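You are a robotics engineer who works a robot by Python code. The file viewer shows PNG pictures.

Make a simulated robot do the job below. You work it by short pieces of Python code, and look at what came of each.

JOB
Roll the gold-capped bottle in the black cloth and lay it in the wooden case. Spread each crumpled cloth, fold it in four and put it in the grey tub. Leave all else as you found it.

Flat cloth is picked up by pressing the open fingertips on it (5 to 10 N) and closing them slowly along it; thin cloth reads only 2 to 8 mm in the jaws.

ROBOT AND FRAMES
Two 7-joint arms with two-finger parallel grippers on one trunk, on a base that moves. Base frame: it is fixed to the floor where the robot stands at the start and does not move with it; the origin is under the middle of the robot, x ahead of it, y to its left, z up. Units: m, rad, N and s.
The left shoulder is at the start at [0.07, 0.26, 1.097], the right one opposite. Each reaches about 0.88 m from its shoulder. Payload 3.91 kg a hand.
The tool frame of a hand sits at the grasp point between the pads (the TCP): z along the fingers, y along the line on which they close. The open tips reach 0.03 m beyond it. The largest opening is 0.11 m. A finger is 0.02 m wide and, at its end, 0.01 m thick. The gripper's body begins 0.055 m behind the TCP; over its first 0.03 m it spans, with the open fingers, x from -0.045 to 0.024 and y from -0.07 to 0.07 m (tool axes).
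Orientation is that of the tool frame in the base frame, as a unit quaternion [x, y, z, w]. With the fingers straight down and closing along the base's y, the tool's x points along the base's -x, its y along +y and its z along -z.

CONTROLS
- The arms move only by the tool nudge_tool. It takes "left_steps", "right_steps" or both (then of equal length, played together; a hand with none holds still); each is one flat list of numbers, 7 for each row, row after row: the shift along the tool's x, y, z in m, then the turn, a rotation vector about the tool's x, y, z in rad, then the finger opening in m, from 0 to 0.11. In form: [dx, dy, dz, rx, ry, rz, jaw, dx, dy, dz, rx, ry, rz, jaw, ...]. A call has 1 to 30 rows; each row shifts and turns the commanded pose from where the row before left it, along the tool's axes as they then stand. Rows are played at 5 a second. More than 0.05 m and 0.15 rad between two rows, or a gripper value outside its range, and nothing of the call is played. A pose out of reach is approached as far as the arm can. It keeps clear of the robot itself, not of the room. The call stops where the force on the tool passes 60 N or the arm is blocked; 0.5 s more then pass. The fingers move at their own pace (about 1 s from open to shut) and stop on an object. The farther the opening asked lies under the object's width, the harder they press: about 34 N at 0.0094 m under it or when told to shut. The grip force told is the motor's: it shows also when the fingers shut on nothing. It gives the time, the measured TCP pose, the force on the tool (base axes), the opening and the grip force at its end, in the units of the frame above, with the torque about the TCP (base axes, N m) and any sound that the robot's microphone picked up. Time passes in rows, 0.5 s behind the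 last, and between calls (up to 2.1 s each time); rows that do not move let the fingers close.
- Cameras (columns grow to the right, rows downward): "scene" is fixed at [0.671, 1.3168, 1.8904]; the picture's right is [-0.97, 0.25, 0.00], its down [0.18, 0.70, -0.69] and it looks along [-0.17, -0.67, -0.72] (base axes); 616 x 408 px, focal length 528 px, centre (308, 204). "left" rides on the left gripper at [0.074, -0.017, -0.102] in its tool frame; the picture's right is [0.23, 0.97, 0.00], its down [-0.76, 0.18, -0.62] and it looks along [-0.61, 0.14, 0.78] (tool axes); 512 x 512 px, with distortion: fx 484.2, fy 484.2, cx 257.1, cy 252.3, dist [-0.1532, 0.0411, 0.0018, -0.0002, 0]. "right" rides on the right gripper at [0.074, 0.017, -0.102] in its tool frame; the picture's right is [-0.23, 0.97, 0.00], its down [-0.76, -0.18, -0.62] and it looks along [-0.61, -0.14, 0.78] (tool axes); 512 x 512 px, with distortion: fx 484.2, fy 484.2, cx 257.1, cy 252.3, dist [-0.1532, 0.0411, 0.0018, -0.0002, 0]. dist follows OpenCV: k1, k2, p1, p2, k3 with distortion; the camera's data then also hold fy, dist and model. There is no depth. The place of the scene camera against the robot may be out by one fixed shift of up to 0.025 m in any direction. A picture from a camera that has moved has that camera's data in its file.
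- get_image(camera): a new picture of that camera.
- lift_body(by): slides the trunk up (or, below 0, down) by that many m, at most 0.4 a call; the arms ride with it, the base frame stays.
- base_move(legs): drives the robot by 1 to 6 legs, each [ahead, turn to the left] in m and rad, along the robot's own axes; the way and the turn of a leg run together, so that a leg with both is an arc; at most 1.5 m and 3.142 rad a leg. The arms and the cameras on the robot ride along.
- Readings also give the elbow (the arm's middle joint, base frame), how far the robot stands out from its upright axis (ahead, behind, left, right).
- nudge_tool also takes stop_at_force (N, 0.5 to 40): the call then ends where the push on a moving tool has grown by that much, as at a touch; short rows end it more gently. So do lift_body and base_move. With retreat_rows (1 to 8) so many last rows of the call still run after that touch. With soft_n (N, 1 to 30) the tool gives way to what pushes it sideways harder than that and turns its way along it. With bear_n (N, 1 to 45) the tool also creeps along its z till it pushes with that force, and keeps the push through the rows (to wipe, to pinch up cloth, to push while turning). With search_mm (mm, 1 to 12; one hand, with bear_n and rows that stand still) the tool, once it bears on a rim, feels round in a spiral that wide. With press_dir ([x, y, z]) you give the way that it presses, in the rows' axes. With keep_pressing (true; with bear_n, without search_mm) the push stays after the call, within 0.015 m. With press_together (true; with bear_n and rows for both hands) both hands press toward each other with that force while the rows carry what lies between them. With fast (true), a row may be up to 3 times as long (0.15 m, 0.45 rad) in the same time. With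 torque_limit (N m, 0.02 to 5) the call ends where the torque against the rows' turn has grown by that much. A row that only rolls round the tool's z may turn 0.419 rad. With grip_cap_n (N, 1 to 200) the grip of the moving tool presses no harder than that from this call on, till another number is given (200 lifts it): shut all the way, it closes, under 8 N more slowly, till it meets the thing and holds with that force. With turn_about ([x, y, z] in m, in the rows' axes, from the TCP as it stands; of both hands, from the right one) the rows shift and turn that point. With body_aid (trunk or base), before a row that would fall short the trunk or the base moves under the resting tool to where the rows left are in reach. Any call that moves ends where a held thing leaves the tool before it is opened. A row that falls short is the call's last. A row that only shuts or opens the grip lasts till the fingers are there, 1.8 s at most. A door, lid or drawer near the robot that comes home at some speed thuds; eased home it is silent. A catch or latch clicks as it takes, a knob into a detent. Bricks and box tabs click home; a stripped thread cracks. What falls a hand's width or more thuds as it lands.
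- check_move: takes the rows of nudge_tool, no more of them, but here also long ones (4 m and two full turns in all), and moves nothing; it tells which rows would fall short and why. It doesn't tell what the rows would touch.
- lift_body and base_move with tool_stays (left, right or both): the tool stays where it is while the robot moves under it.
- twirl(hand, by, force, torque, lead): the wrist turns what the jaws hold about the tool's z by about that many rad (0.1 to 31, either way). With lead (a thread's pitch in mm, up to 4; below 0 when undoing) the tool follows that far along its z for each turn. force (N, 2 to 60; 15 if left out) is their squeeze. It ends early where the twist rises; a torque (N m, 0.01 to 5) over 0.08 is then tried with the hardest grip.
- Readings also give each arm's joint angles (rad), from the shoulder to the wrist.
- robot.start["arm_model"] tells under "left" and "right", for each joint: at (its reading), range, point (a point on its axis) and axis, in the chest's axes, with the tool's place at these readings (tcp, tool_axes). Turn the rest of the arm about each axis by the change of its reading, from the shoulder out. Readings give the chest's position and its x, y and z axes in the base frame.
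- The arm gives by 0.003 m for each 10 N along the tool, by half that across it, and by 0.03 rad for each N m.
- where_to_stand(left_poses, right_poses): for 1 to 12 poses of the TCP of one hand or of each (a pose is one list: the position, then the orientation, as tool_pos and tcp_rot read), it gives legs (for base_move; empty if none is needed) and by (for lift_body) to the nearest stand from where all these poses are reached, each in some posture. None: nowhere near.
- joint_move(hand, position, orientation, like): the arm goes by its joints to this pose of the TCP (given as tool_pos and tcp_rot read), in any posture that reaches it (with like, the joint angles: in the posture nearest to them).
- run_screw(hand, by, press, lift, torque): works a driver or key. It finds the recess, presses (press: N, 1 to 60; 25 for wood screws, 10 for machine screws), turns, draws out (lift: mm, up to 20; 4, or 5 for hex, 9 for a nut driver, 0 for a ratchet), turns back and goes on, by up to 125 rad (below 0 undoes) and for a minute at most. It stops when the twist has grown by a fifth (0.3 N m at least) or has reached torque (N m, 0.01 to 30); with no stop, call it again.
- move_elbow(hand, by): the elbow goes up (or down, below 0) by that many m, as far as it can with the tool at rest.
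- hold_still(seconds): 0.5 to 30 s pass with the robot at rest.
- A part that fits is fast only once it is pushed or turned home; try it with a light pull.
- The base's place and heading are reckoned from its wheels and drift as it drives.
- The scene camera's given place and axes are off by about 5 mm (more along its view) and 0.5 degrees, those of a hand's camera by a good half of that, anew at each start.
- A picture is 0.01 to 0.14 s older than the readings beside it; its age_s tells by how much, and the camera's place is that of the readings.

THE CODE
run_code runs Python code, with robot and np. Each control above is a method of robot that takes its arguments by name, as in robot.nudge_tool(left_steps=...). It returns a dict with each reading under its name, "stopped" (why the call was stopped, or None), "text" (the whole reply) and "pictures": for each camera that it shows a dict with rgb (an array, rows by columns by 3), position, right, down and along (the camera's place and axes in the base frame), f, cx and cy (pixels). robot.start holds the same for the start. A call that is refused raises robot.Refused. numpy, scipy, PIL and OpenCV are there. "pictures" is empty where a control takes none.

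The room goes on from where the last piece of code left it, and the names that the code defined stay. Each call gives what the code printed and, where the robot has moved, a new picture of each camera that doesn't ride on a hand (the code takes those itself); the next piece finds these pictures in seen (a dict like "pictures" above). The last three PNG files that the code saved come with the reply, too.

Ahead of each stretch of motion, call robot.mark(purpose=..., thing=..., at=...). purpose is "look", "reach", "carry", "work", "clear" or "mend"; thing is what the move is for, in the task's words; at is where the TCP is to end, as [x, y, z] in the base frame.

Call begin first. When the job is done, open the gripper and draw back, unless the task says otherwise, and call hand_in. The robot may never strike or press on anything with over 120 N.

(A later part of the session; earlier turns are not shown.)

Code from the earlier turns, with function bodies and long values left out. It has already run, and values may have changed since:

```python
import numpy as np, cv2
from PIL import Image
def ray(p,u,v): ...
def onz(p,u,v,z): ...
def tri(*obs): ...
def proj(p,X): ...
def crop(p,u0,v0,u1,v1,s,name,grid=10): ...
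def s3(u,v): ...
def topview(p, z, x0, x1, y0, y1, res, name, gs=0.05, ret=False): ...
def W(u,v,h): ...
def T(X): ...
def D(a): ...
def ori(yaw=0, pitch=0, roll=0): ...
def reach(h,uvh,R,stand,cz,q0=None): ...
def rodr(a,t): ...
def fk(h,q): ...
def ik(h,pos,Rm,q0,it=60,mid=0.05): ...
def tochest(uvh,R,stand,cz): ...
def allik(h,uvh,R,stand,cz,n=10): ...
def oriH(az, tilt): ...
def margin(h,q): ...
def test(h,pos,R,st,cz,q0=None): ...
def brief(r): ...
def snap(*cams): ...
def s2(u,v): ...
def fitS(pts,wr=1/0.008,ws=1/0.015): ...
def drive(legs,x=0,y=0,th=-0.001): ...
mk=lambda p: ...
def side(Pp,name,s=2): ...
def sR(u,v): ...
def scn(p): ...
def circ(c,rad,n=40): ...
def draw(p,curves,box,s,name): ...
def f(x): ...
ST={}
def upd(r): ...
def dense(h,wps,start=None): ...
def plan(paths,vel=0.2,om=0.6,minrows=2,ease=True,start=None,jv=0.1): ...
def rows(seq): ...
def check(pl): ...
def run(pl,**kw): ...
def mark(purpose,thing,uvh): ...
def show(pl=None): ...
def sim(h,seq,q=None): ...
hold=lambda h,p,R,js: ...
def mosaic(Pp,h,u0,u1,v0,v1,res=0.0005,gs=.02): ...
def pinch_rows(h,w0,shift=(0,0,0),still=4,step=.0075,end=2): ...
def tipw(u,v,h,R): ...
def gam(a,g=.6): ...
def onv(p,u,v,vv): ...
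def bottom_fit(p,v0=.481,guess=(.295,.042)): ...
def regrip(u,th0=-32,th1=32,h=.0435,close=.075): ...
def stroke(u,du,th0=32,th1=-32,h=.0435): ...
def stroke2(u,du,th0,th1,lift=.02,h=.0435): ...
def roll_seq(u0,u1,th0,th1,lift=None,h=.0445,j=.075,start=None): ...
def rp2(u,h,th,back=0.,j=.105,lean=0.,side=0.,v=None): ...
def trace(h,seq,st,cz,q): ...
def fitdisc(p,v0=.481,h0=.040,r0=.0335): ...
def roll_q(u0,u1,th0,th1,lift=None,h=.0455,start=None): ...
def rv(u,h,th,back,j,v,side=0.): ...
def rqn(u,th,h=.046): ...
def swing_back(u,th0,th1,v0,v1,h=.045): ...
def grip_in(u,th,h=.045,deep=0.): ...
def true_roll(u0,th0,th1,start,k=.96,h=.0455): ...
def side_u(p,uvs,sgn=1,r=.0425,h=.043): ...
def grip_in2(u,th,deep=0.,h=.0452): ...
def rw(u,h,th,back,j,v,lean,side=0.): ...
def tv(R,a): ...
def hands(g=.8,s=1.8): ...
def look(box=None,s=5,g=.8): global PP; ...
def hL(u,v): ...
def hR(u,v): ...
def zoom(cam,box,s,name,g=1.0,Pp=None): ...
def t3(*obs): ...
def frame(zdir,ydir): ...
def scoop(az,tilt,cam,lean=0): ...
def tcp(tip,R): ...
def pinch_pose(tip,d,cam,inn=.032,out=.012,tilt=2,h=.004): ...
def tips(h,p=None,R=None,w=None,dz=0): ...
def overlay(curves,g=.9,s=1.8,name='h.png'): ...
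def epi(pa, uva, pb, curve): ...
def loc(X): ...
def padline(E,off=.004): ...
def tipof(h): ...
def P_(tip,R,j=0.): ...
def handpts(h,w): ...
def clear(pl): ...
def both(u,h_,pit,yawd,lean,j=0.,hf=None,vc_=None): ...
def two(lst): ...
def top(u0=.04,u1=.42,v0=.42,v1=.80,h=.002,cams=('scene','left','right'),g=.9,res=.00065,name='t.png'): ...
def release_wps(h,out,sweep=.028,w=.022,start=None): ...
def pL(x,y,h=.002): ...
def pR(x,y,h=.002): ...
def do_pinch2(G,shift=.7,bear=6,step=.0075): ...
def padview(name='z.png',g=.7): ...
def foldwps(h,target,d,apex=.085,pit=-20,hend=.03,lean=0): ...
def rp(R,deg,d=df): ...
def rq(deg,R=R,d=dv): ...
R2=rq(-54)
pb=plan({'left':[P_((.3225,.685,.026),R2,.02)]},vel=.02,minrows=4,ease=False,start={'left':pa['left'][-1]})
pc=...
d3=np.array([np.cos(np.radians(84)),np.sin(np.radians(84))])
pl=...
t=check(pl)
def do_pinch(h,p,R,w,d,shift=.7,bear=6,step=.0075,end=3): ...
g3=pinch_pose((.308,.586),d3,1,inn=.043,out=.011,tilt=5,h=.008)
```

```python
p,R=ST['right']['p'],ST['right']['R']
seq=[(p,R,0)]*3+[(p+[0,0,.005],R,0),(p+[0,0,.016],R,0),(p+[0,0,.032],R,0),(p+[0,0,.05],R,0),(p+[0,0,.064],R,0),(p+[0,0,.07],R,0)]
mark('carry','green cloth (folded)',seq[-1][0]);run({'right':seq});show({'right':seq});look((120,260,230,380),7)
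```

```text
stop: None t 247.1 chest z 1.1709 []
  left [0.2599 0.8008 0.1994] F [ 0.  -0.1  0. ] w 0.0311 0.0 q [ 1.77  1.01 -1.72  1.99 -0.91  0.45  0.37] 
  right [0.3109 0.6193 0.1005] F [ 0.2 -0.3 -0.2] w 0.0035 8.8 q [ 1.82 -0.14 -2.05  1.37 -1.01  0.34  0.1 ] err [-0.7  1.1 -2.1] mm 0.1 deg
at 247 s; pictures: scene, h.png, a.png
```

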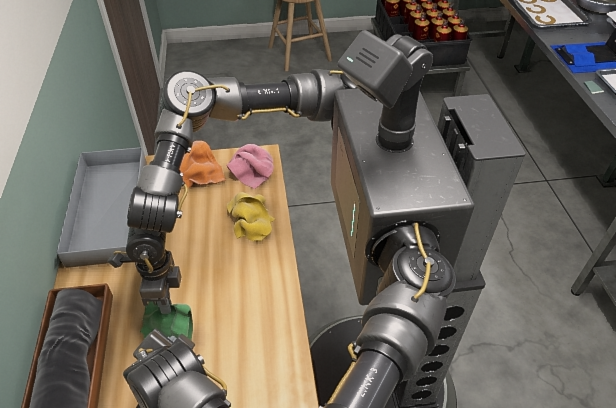

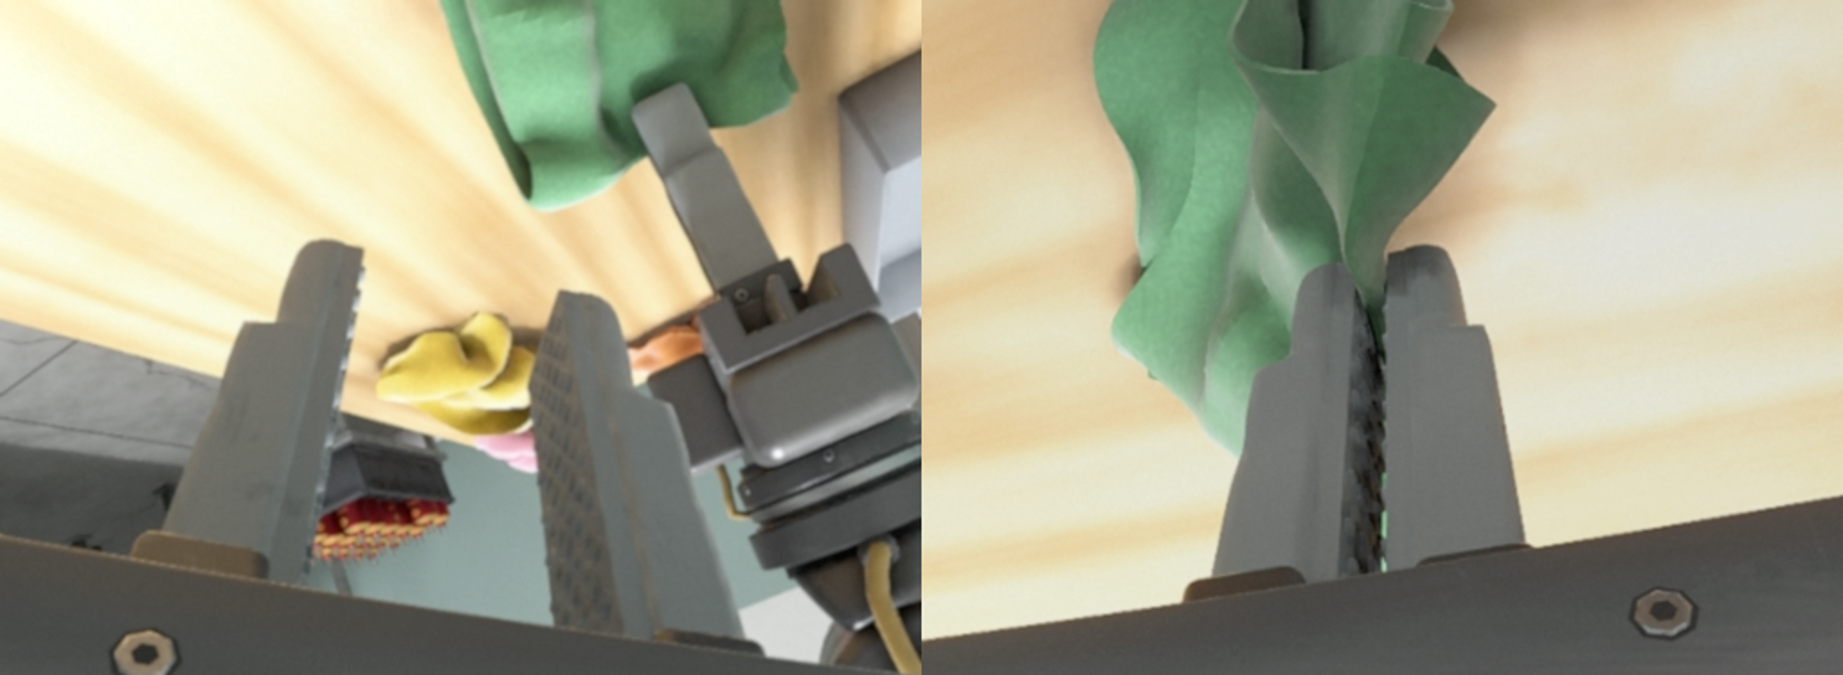

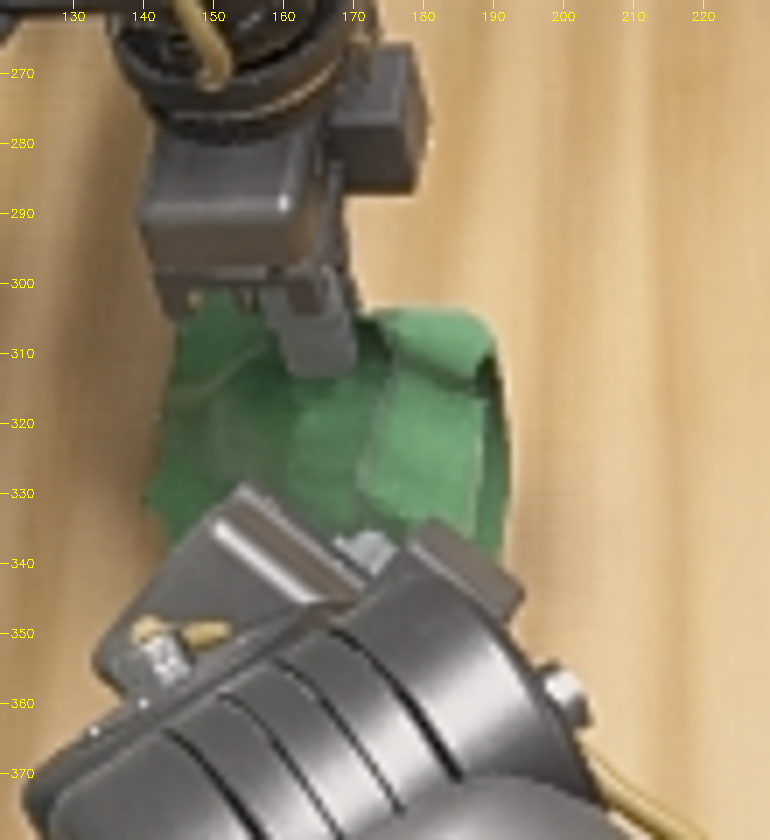

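```python
vt=.14
pl=plan({'right':[P_((.32,.60,.14),ori(168,2,6)),P_((.39,.45,.195),ori(140,10,8)),P_((.48,.26,.195),ori(105,18,3)),P_((.53,vt,.15),ori(90,24,0))]},vel=.2)
t=check(pl);print(t,clear(pl))
pa=plan({'right':[P_((.535,vt,.10),ori(90,26,0)),P_((.512,vt,.055),ori(90,26,0)),P_((.485,vt,.026),ori(90,24,0)),P_((.478,vt,.016),ori(90,22,0))]},vel=.09,start={'right':pl['right'][-1]})
print(check({'right':pl['right']+pa['right'][1:]}),clear(pa))
if 'short' not in t:
    mark('carry','green cloth (folded)',pl['right'][-1][0]);run(pl);show(pl);look((40,100,170,260),6)
```

```text
every row is in reach {'right': {}}
every row is in reach {'right': {'tubF': (0.016, 10)}}
stop: None t 251.0 chest z 1.1706 []
  left [0.2598 0.8005 0.1994] F [ 0.4  0.  -0.3] w 0.0311 0.1 q [ 1.77  1.01 -1.72  1.99 -0.91  0.45  0.37] 
  right [0.5178 0.1397 0.1777] F [ 0.7  0.3 -0.1] w 0.0035 8.8 q [ 1.84  0.59 -2.11  0.96 -0.98  0.24  0.48] err [ 0.  -0.3  0.3] mm 0.1 deg
at 251 s; pictures: scene, h.png, a.png
```

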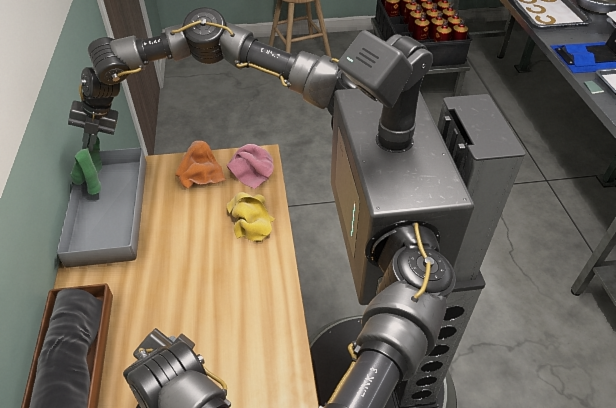

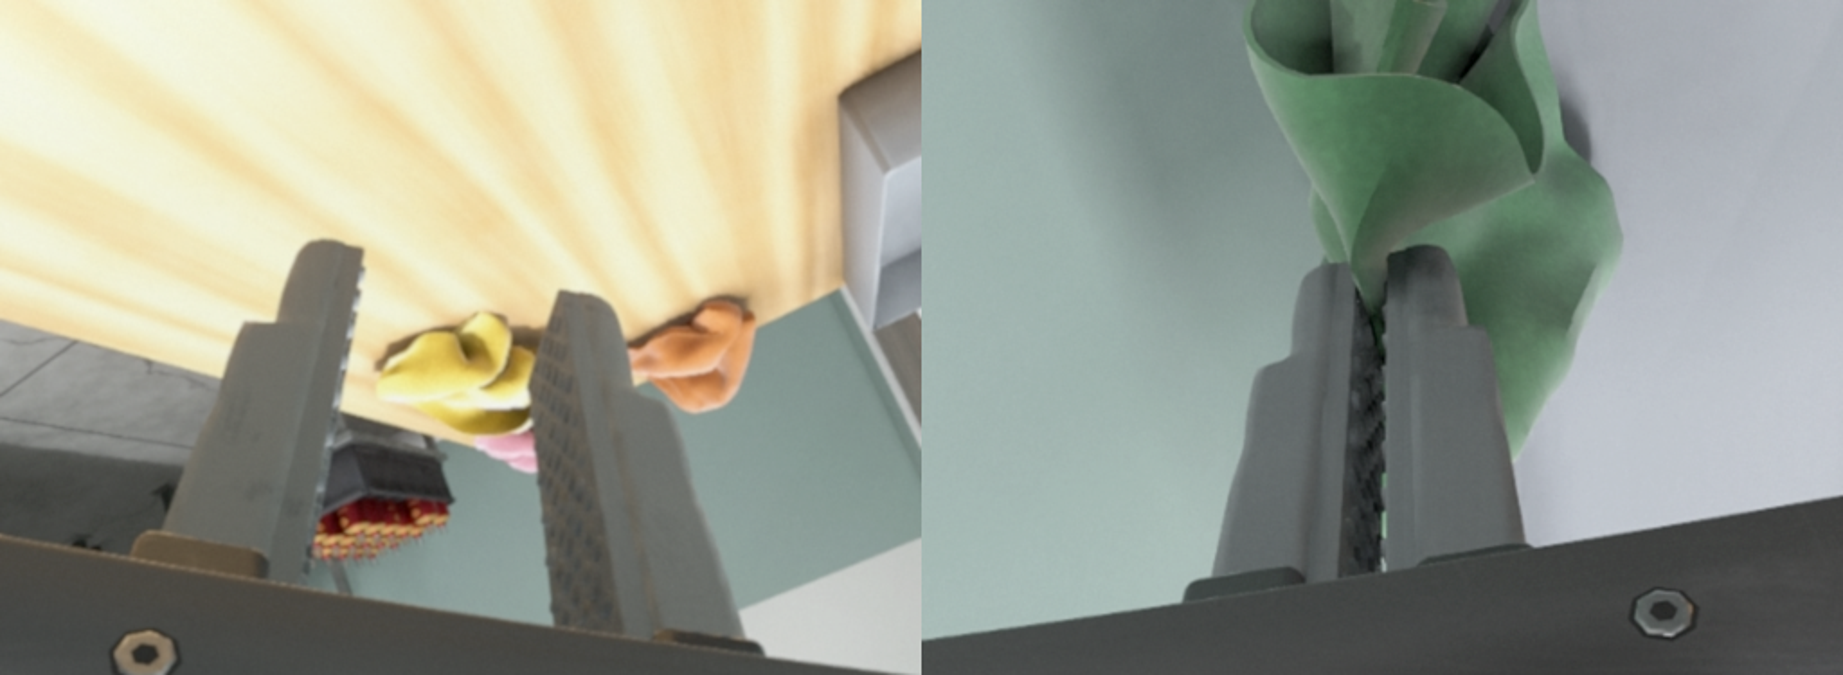

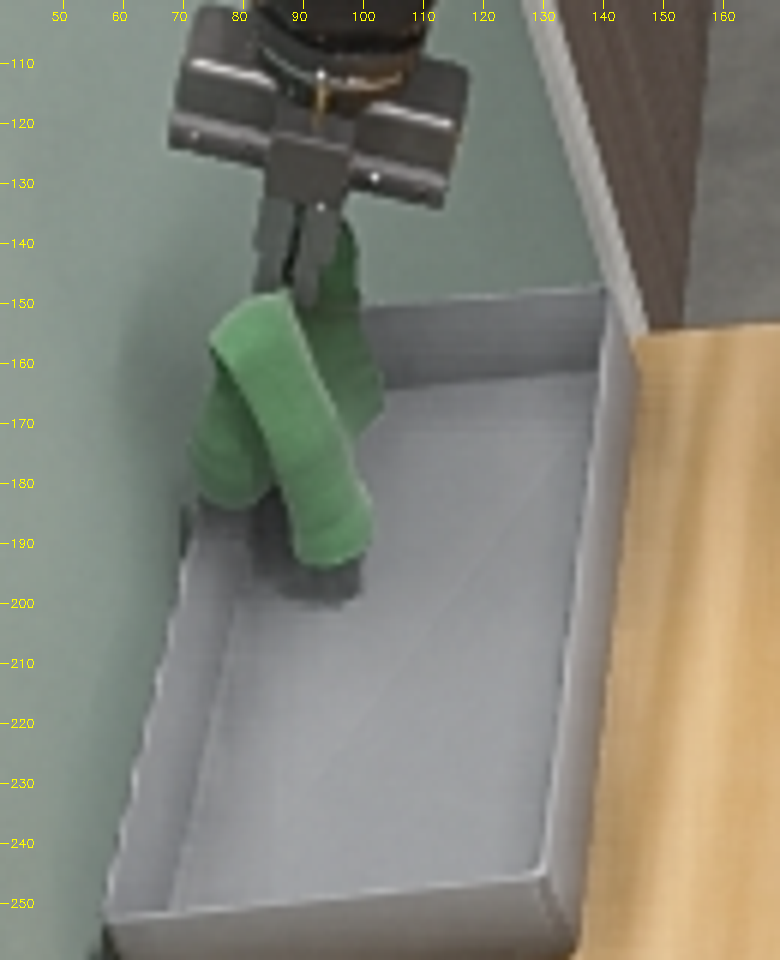

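```python
S_=PP['scene']
for nm,uv,vv in[('near end L',(95,193),.195),('far end L',(79,183),.195),('spine L',(80,152),.195),('near end R',(102,168),.085),('spine R',(97,138),.09)]:
    print(nm,[np.round(onv(S_,*uv,v_),3) for v_ in(vv-.015,vv,vv+.015)])
zoom('scene',(60,125,120,205),12,'a.png',.75)
Image.fromarray(gam(PP['right']['rgb'],.7)).resize((1024,1024),Image.BICUBIC).save('b.png')
```

```text
near end L [array([0.536, 0.18 , 0.019]), array([0.53 , 0.195, 0.034]), array([0.524, 0.21 , 0.048])]
far end L [array([0.567, 0.18 , 0.063]), array([0.56 , 0.195, 0.076]), array([0.554, 0.21 , 0.09 ])]
spine L [array([0.532, 0.18 , 0.172]), array([0.526, 0.195, 0.184]), array([0.52 , 0.21 , 0.196])]
near end R [array([0.532, 0.07 , 0.013]), array([0.527, 0.085, 0.026]), array([0.521, 0.1  , 0.039])]
spine R [array([0.514, 0.075, 0.13 ]), array([0.508, 0.09 , 0.142]), array([0.503, 0.105, 0.154])]
at 251 s; pictures: a.png, b.png
```

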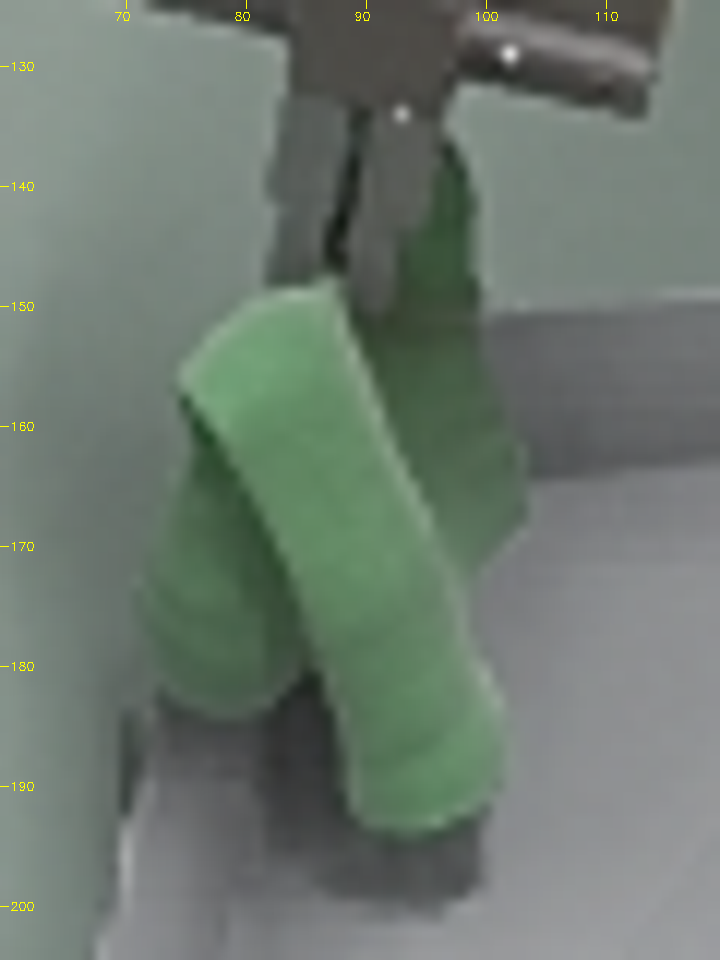

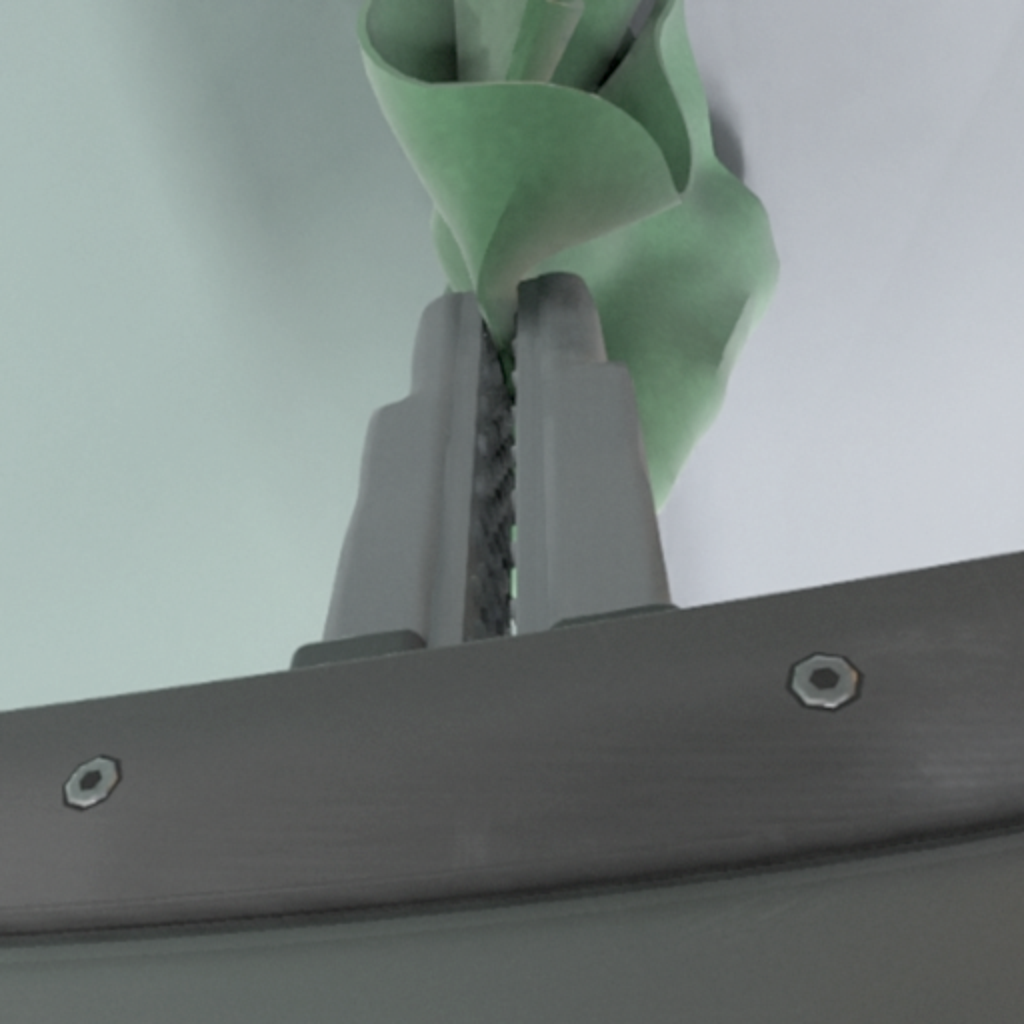

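```python
pa=plan({'right':[P_((.55,vt,.137),ori(90,26,0)),P_((.547,vt,.12),ori(90,26,0)),P_((.51,vt,.10),ori(90,26,0)),P_((.478,vt,.07),ori(90,24,0)),P_((.47,vt,.04),ori(90,21,0)),P_((.472,vt,.02),ori(90,19,0))]},vel=.08)
t=check(pa);print(t,clear(pa))
if 'short' not in t:
    mark('carry','green cloth (folded)',pa['right'][-1][0]);run(pa);show(pa);look((50,130,160,230),8)
```

```text
every row is in reach {'right': {'tubF': (0.025, 12), 'wall': (0.029, 2)}}
stop: None t 255.8 chest z 1.1702 []
  left [0.2599 0.8006 0.1995] F [ 0.2 -0.1 -0.1] w 0.0311 0.1 q [ 1.77  1.01 -1.72  1.99 -0.91  0.46  0.37] 
  right [0.4629 0.1401 0.0487] F [ 0.9 -0.3  1.1] w 0.0035 8.4 q [ 1.66  0.68 -2.1   1.15 -0.87  0.08  0.55] err [0.7 0.1 0.3] mm 0.2 deg
at 256 s; pictures: scene, h.png, a.png
```

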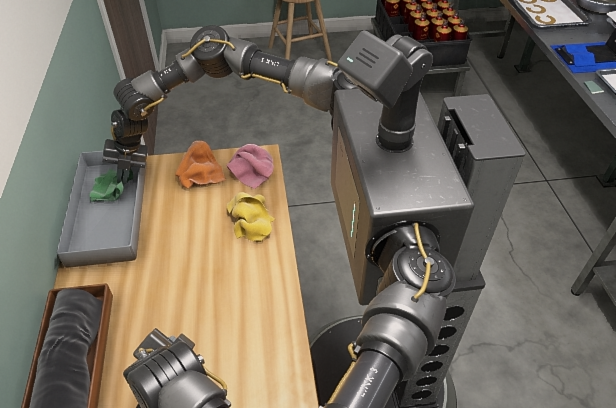

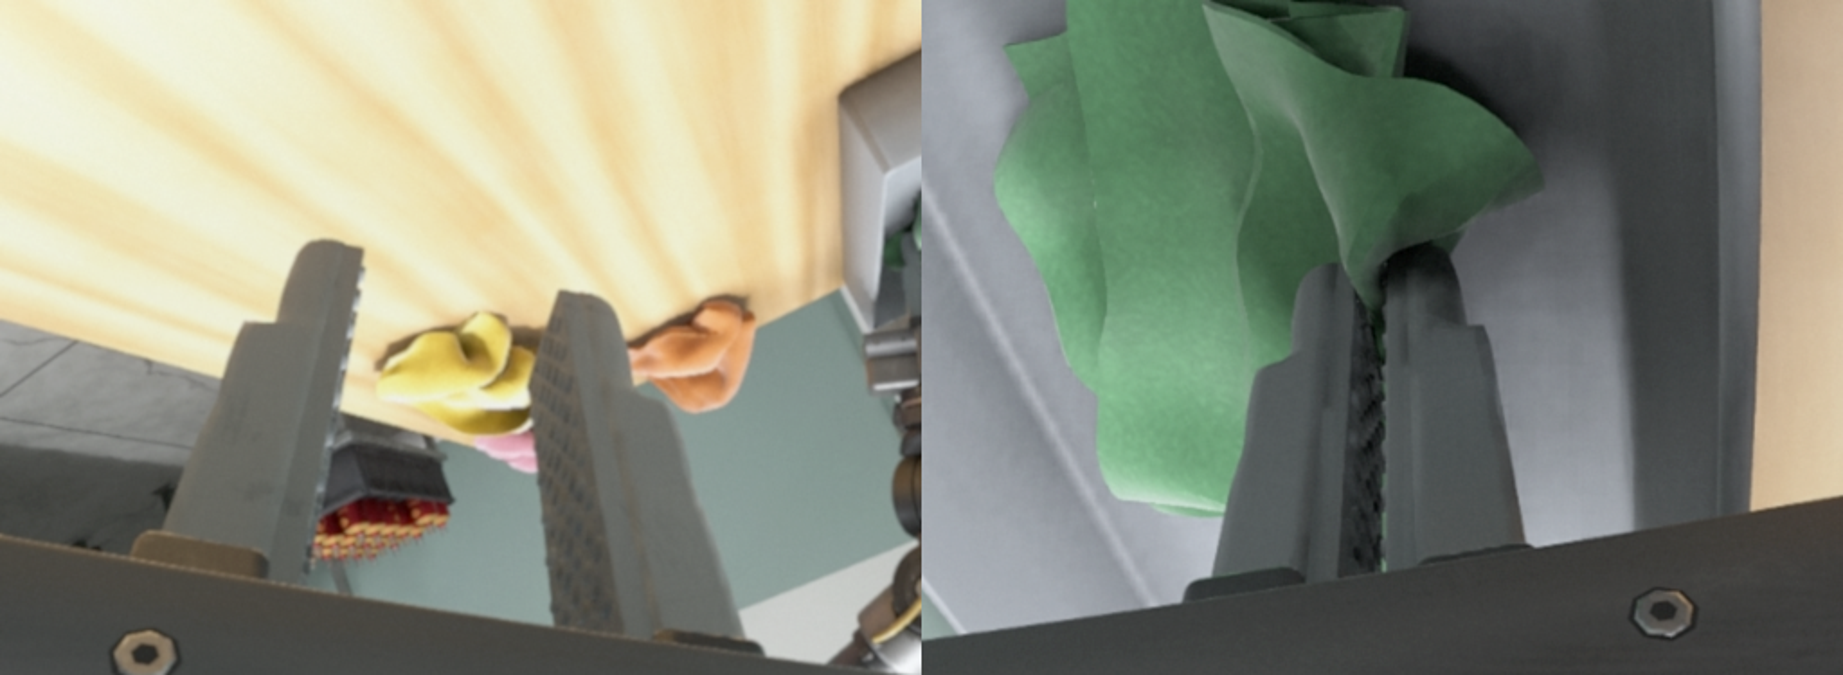

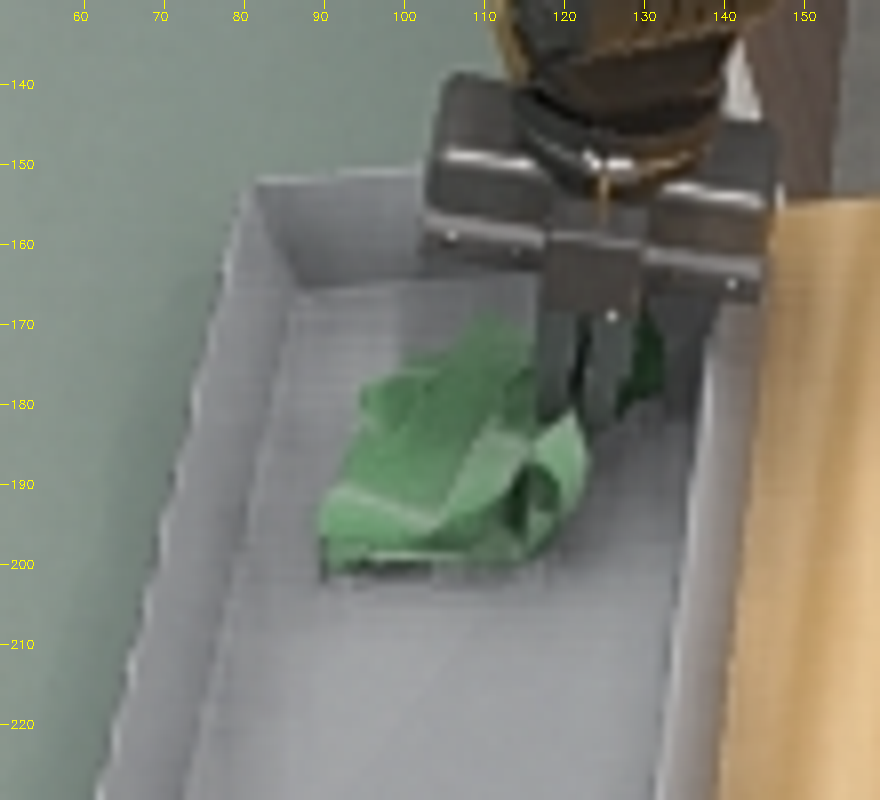

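```python
s0=pa['right'][-1]
pb=plan({'right':[P_((.456,vt,.02),ori(90,13,0)),P_((.454,vt,.014),ori(90,12,0))]},vel=.05,start={'right':s0})
pc=plan({'right':[P_((.453,vt,.016),ori(90,12,0),.018)]},vel=.02,minrows=4,ease=False,start={'right':pb['right'][-1]})
pd=plan({'right':[P_((.449,vt,.04),ori(90,12,0),.02),P_((.445,vt,.09),ori(90,14,0),.024),P_((.44,vt-.01,.13),ori(90,16,0),.03)]},vel=.1,start={'right':pc['right'][-1]})
al={'right':pb['right']+pc['right'][1:]+pd['right'][1:]};t=check(al);print(t,clear(al))
if 'short' not in t:
    mark('carry','green cloth (folded)',pb['right'][-1][0]);run({'right':pb['right']+pc['right'][1:]})
    mark('clear','green cloth (folded)',pd['right'][-1][0]);run(pd);show(pd);look((50,130,160,230),8)
```

```text
every row is in reach {'right': {'tubF': (0.005, 7)}}
stop: None t 259.1 chest z 1.171 []
  left [0.2598 0.8006 0.1994] F [ 0.1  0.1 -0.3] w 0.0311 0.0 q [ 1.77  1.01 -1.72  1.99 -0.9   0.45  0.37] 
  right [0.4315 0.1307 0.1585] F [ 0.8 -0.4  0.2] w 0.0299 0.1 q [ 1.91  0.76 -2.1   1.31 -1.1   0.16  0.58] err [-0.3  0.7 -0.3] mm 0.2 deg
at 259 s; pictures: scene, h.png, a.png
```

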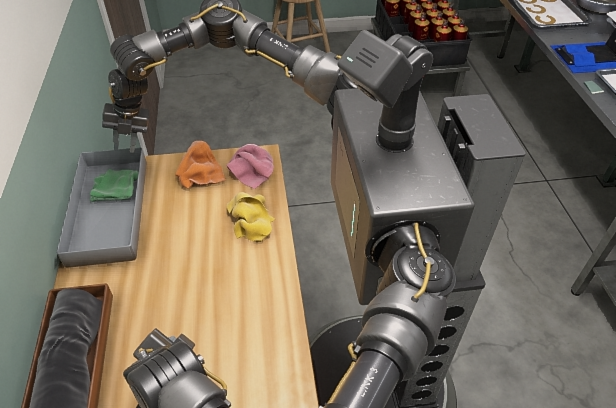

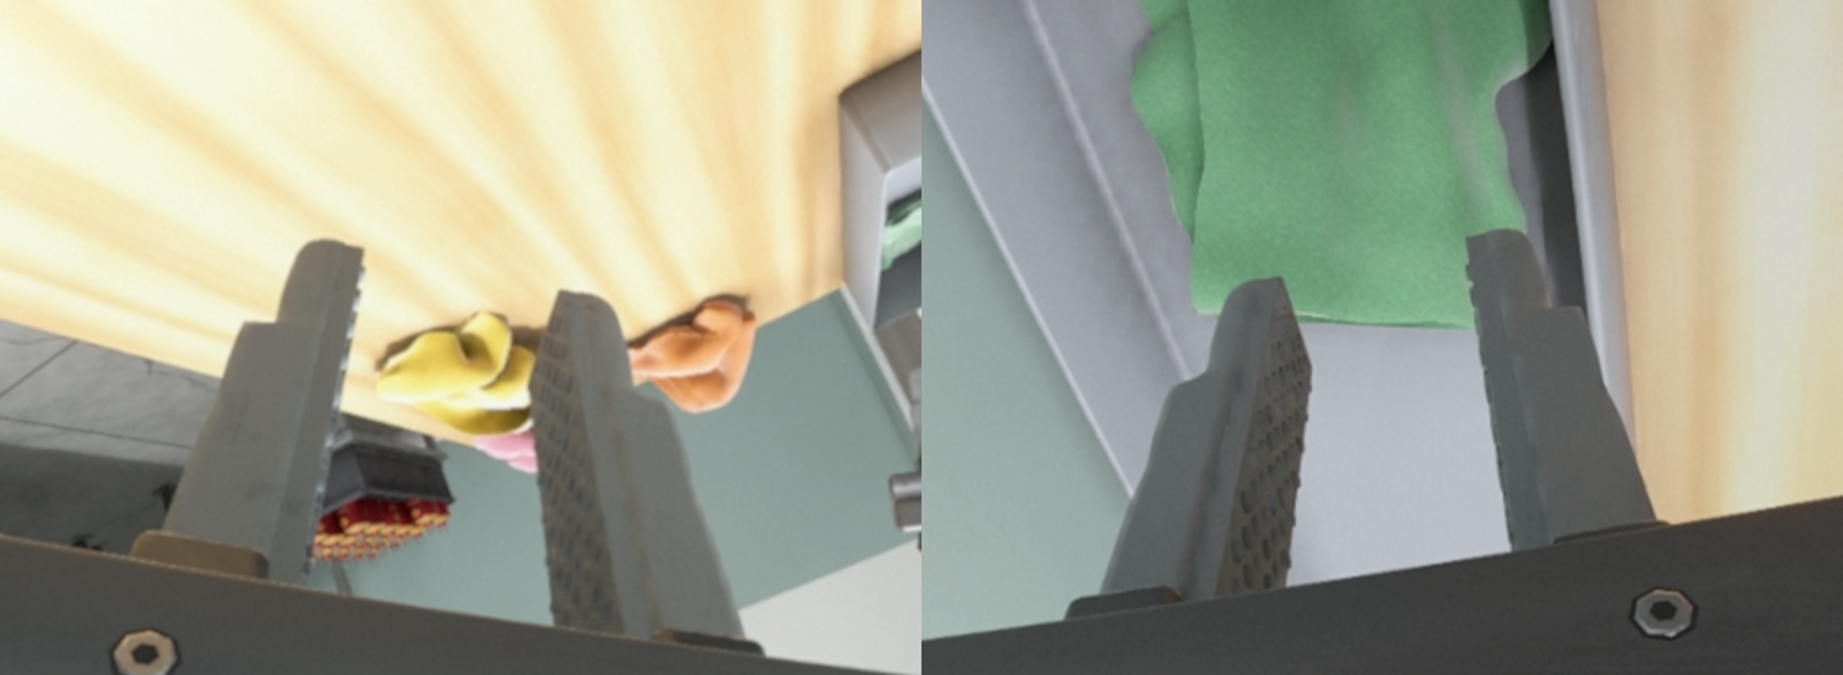

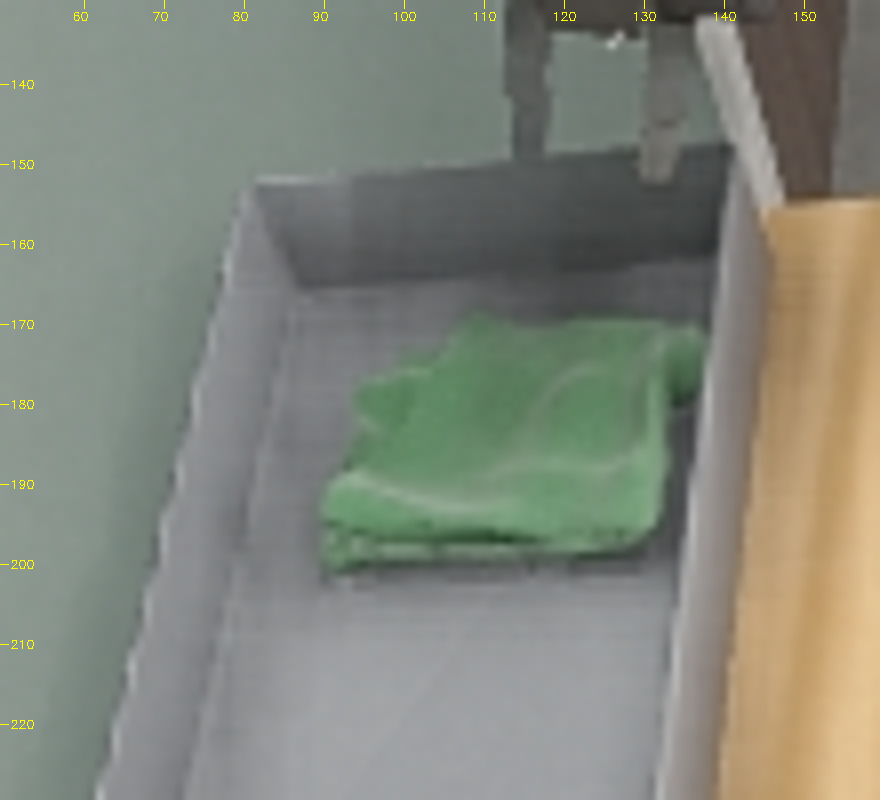

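```python
top(.39,.62,.02,.25,h=.012,cams=('scene','right'),res=.0003,g=.75)
Image.fromarray(gam(PP['right']['rgb'],.7)).resize((1024,1024),Image.BICUBIC).save('b.png')
zoom('scene',(165,130,290,250),10,'a.png',.8)
```

```text
at 259 s; pictures: t.png, b.png, a.png
```

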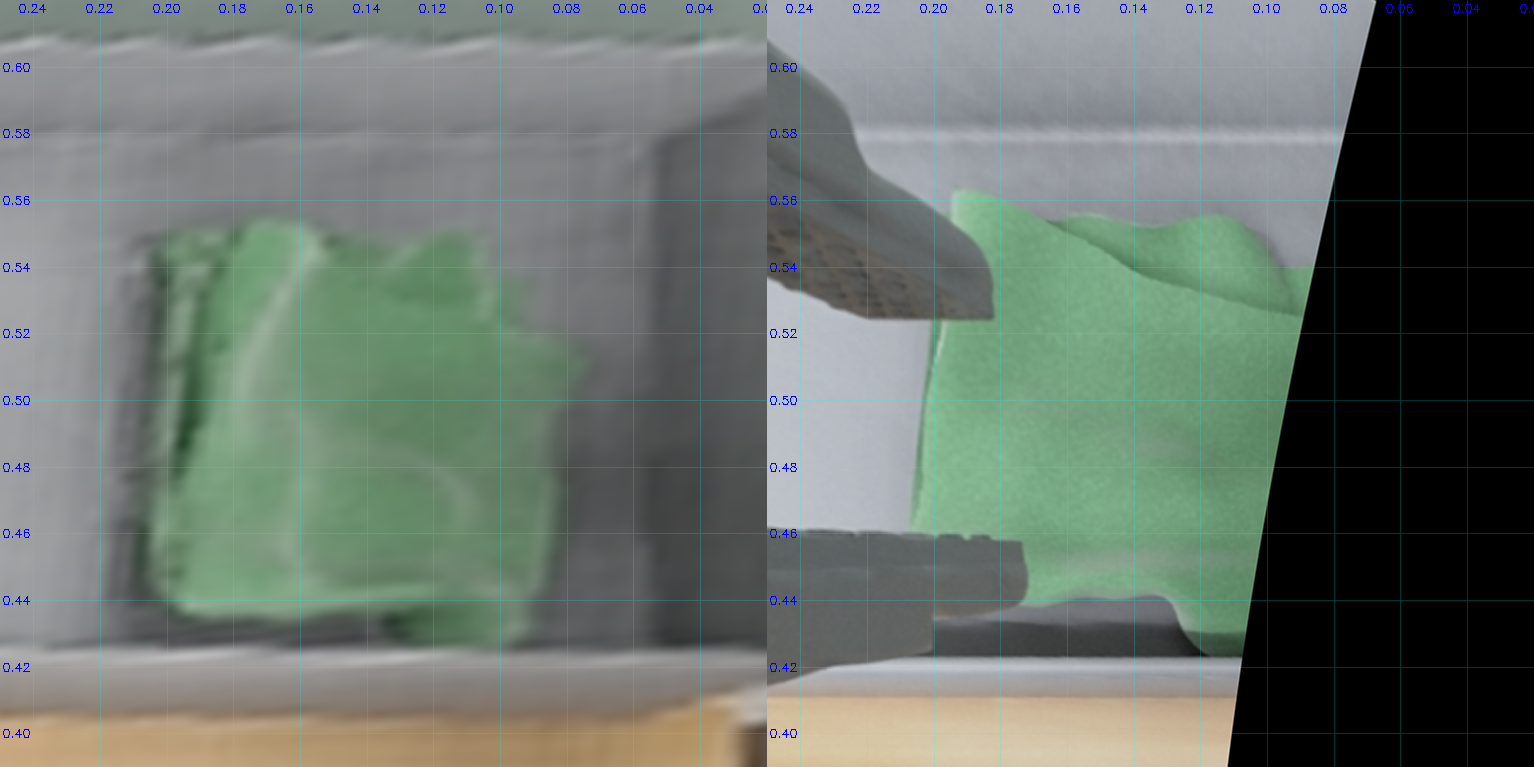

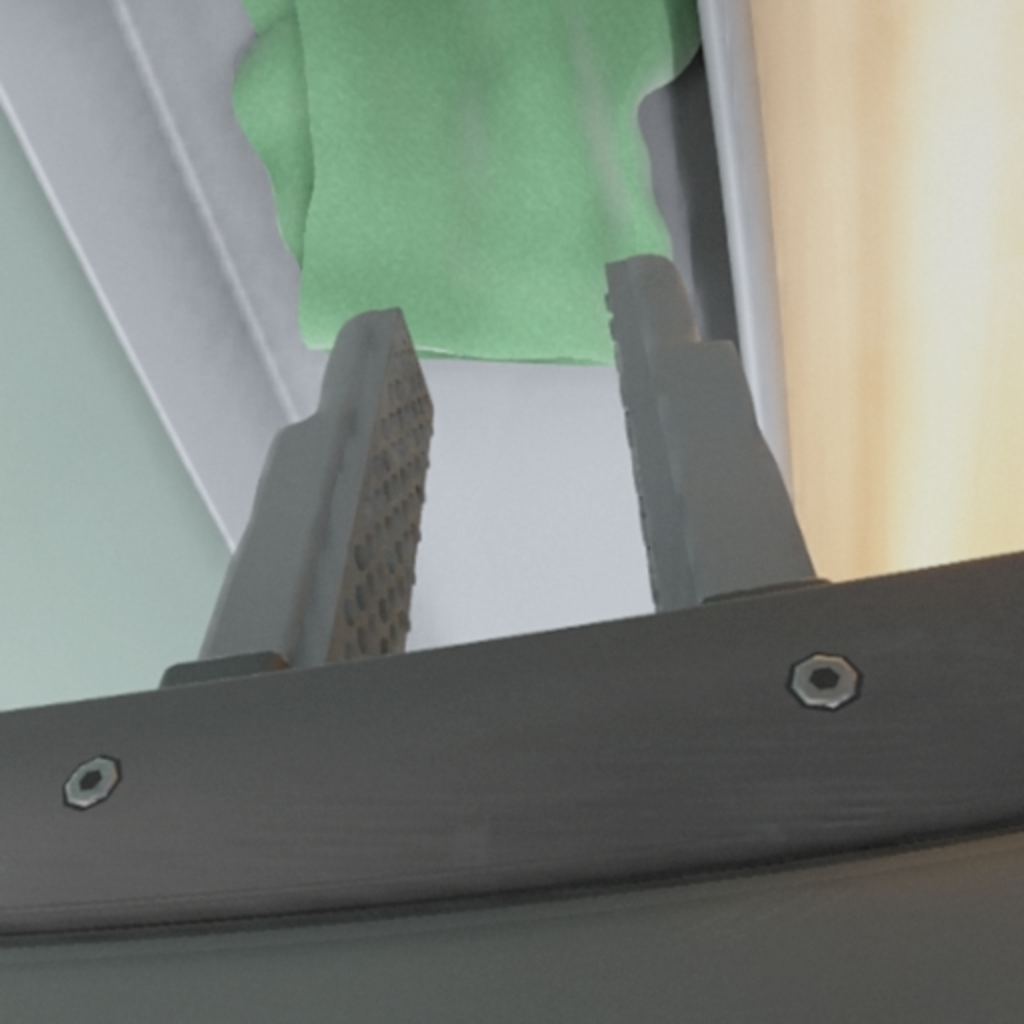

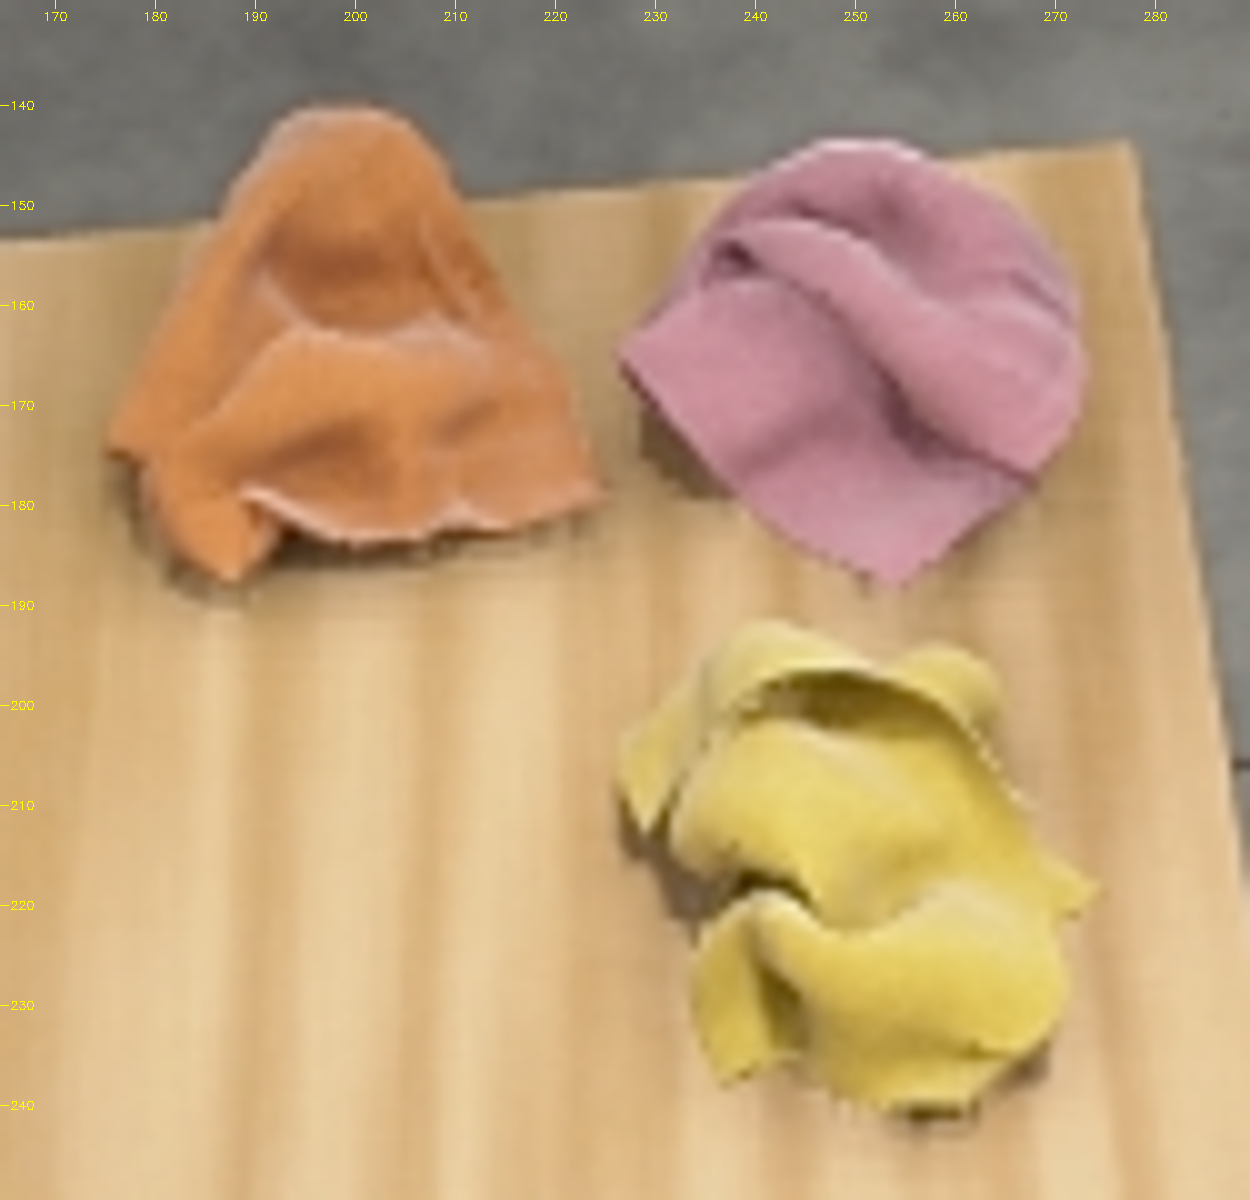

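```python
def avg(cam,n=8):
    ps=[robot.get_image(camera=cam)['pictures'][cam] for _ in range(n)]
    q=dict(ps[-1]);q['rgb']=np.mean([p['rgb'].astype(np.float32) for p in ps],axis=0)
    return scn(q) if cam=='scene' else q
def sharp(a,box,s=14,g=.8,k=1.2):
    x0,y0,x1,y1=box;b=np.clip(a[y0:y1,x0:x1]/255.,0,1)**g*255
    b=cv2.resize(b.astype(np.float32),None,fx=s,fy=s,interpolation=cv2.INTER_LANCZOS4)
    b=b+k*(b-cv2.GaussianBlur(b,(0,0),s*1.2));b=np.clip(b,0,255).astype(np.uint8)
    for x in range((x0//10+1)*10,x1,10): cv2.putText(b,str(x),(int((x-x0+.5)*s)-12,14),0,.45,(255,255,0),1);cv2.line(b,(int((x-x0+.5)*s),16),(int((x-x0+.5)*s),24),(255,255,0),1)
    for y in range((y0//10+1)*10,y1,10): cv2.putText(b,str(y),(10,int((y-y0+.5)*s)+4),0,.45,(255,255,0),1);cv2.line(b,(0,int((y-y0+.5)*s)),(8,int((y-y0+.5)*s)),(255,255,0),1)
    return b
SA=avg('scene');Image.fromarray(sharp(SA['rgb'],(80,160,145,208),20,.7)).save('a.png')
Image.fromarray(sharp(SA['rgb'],(168,134,282,246),12,.9)).save('b.png')
```

```text
at 259 s; pictures: a.png, b.png
```

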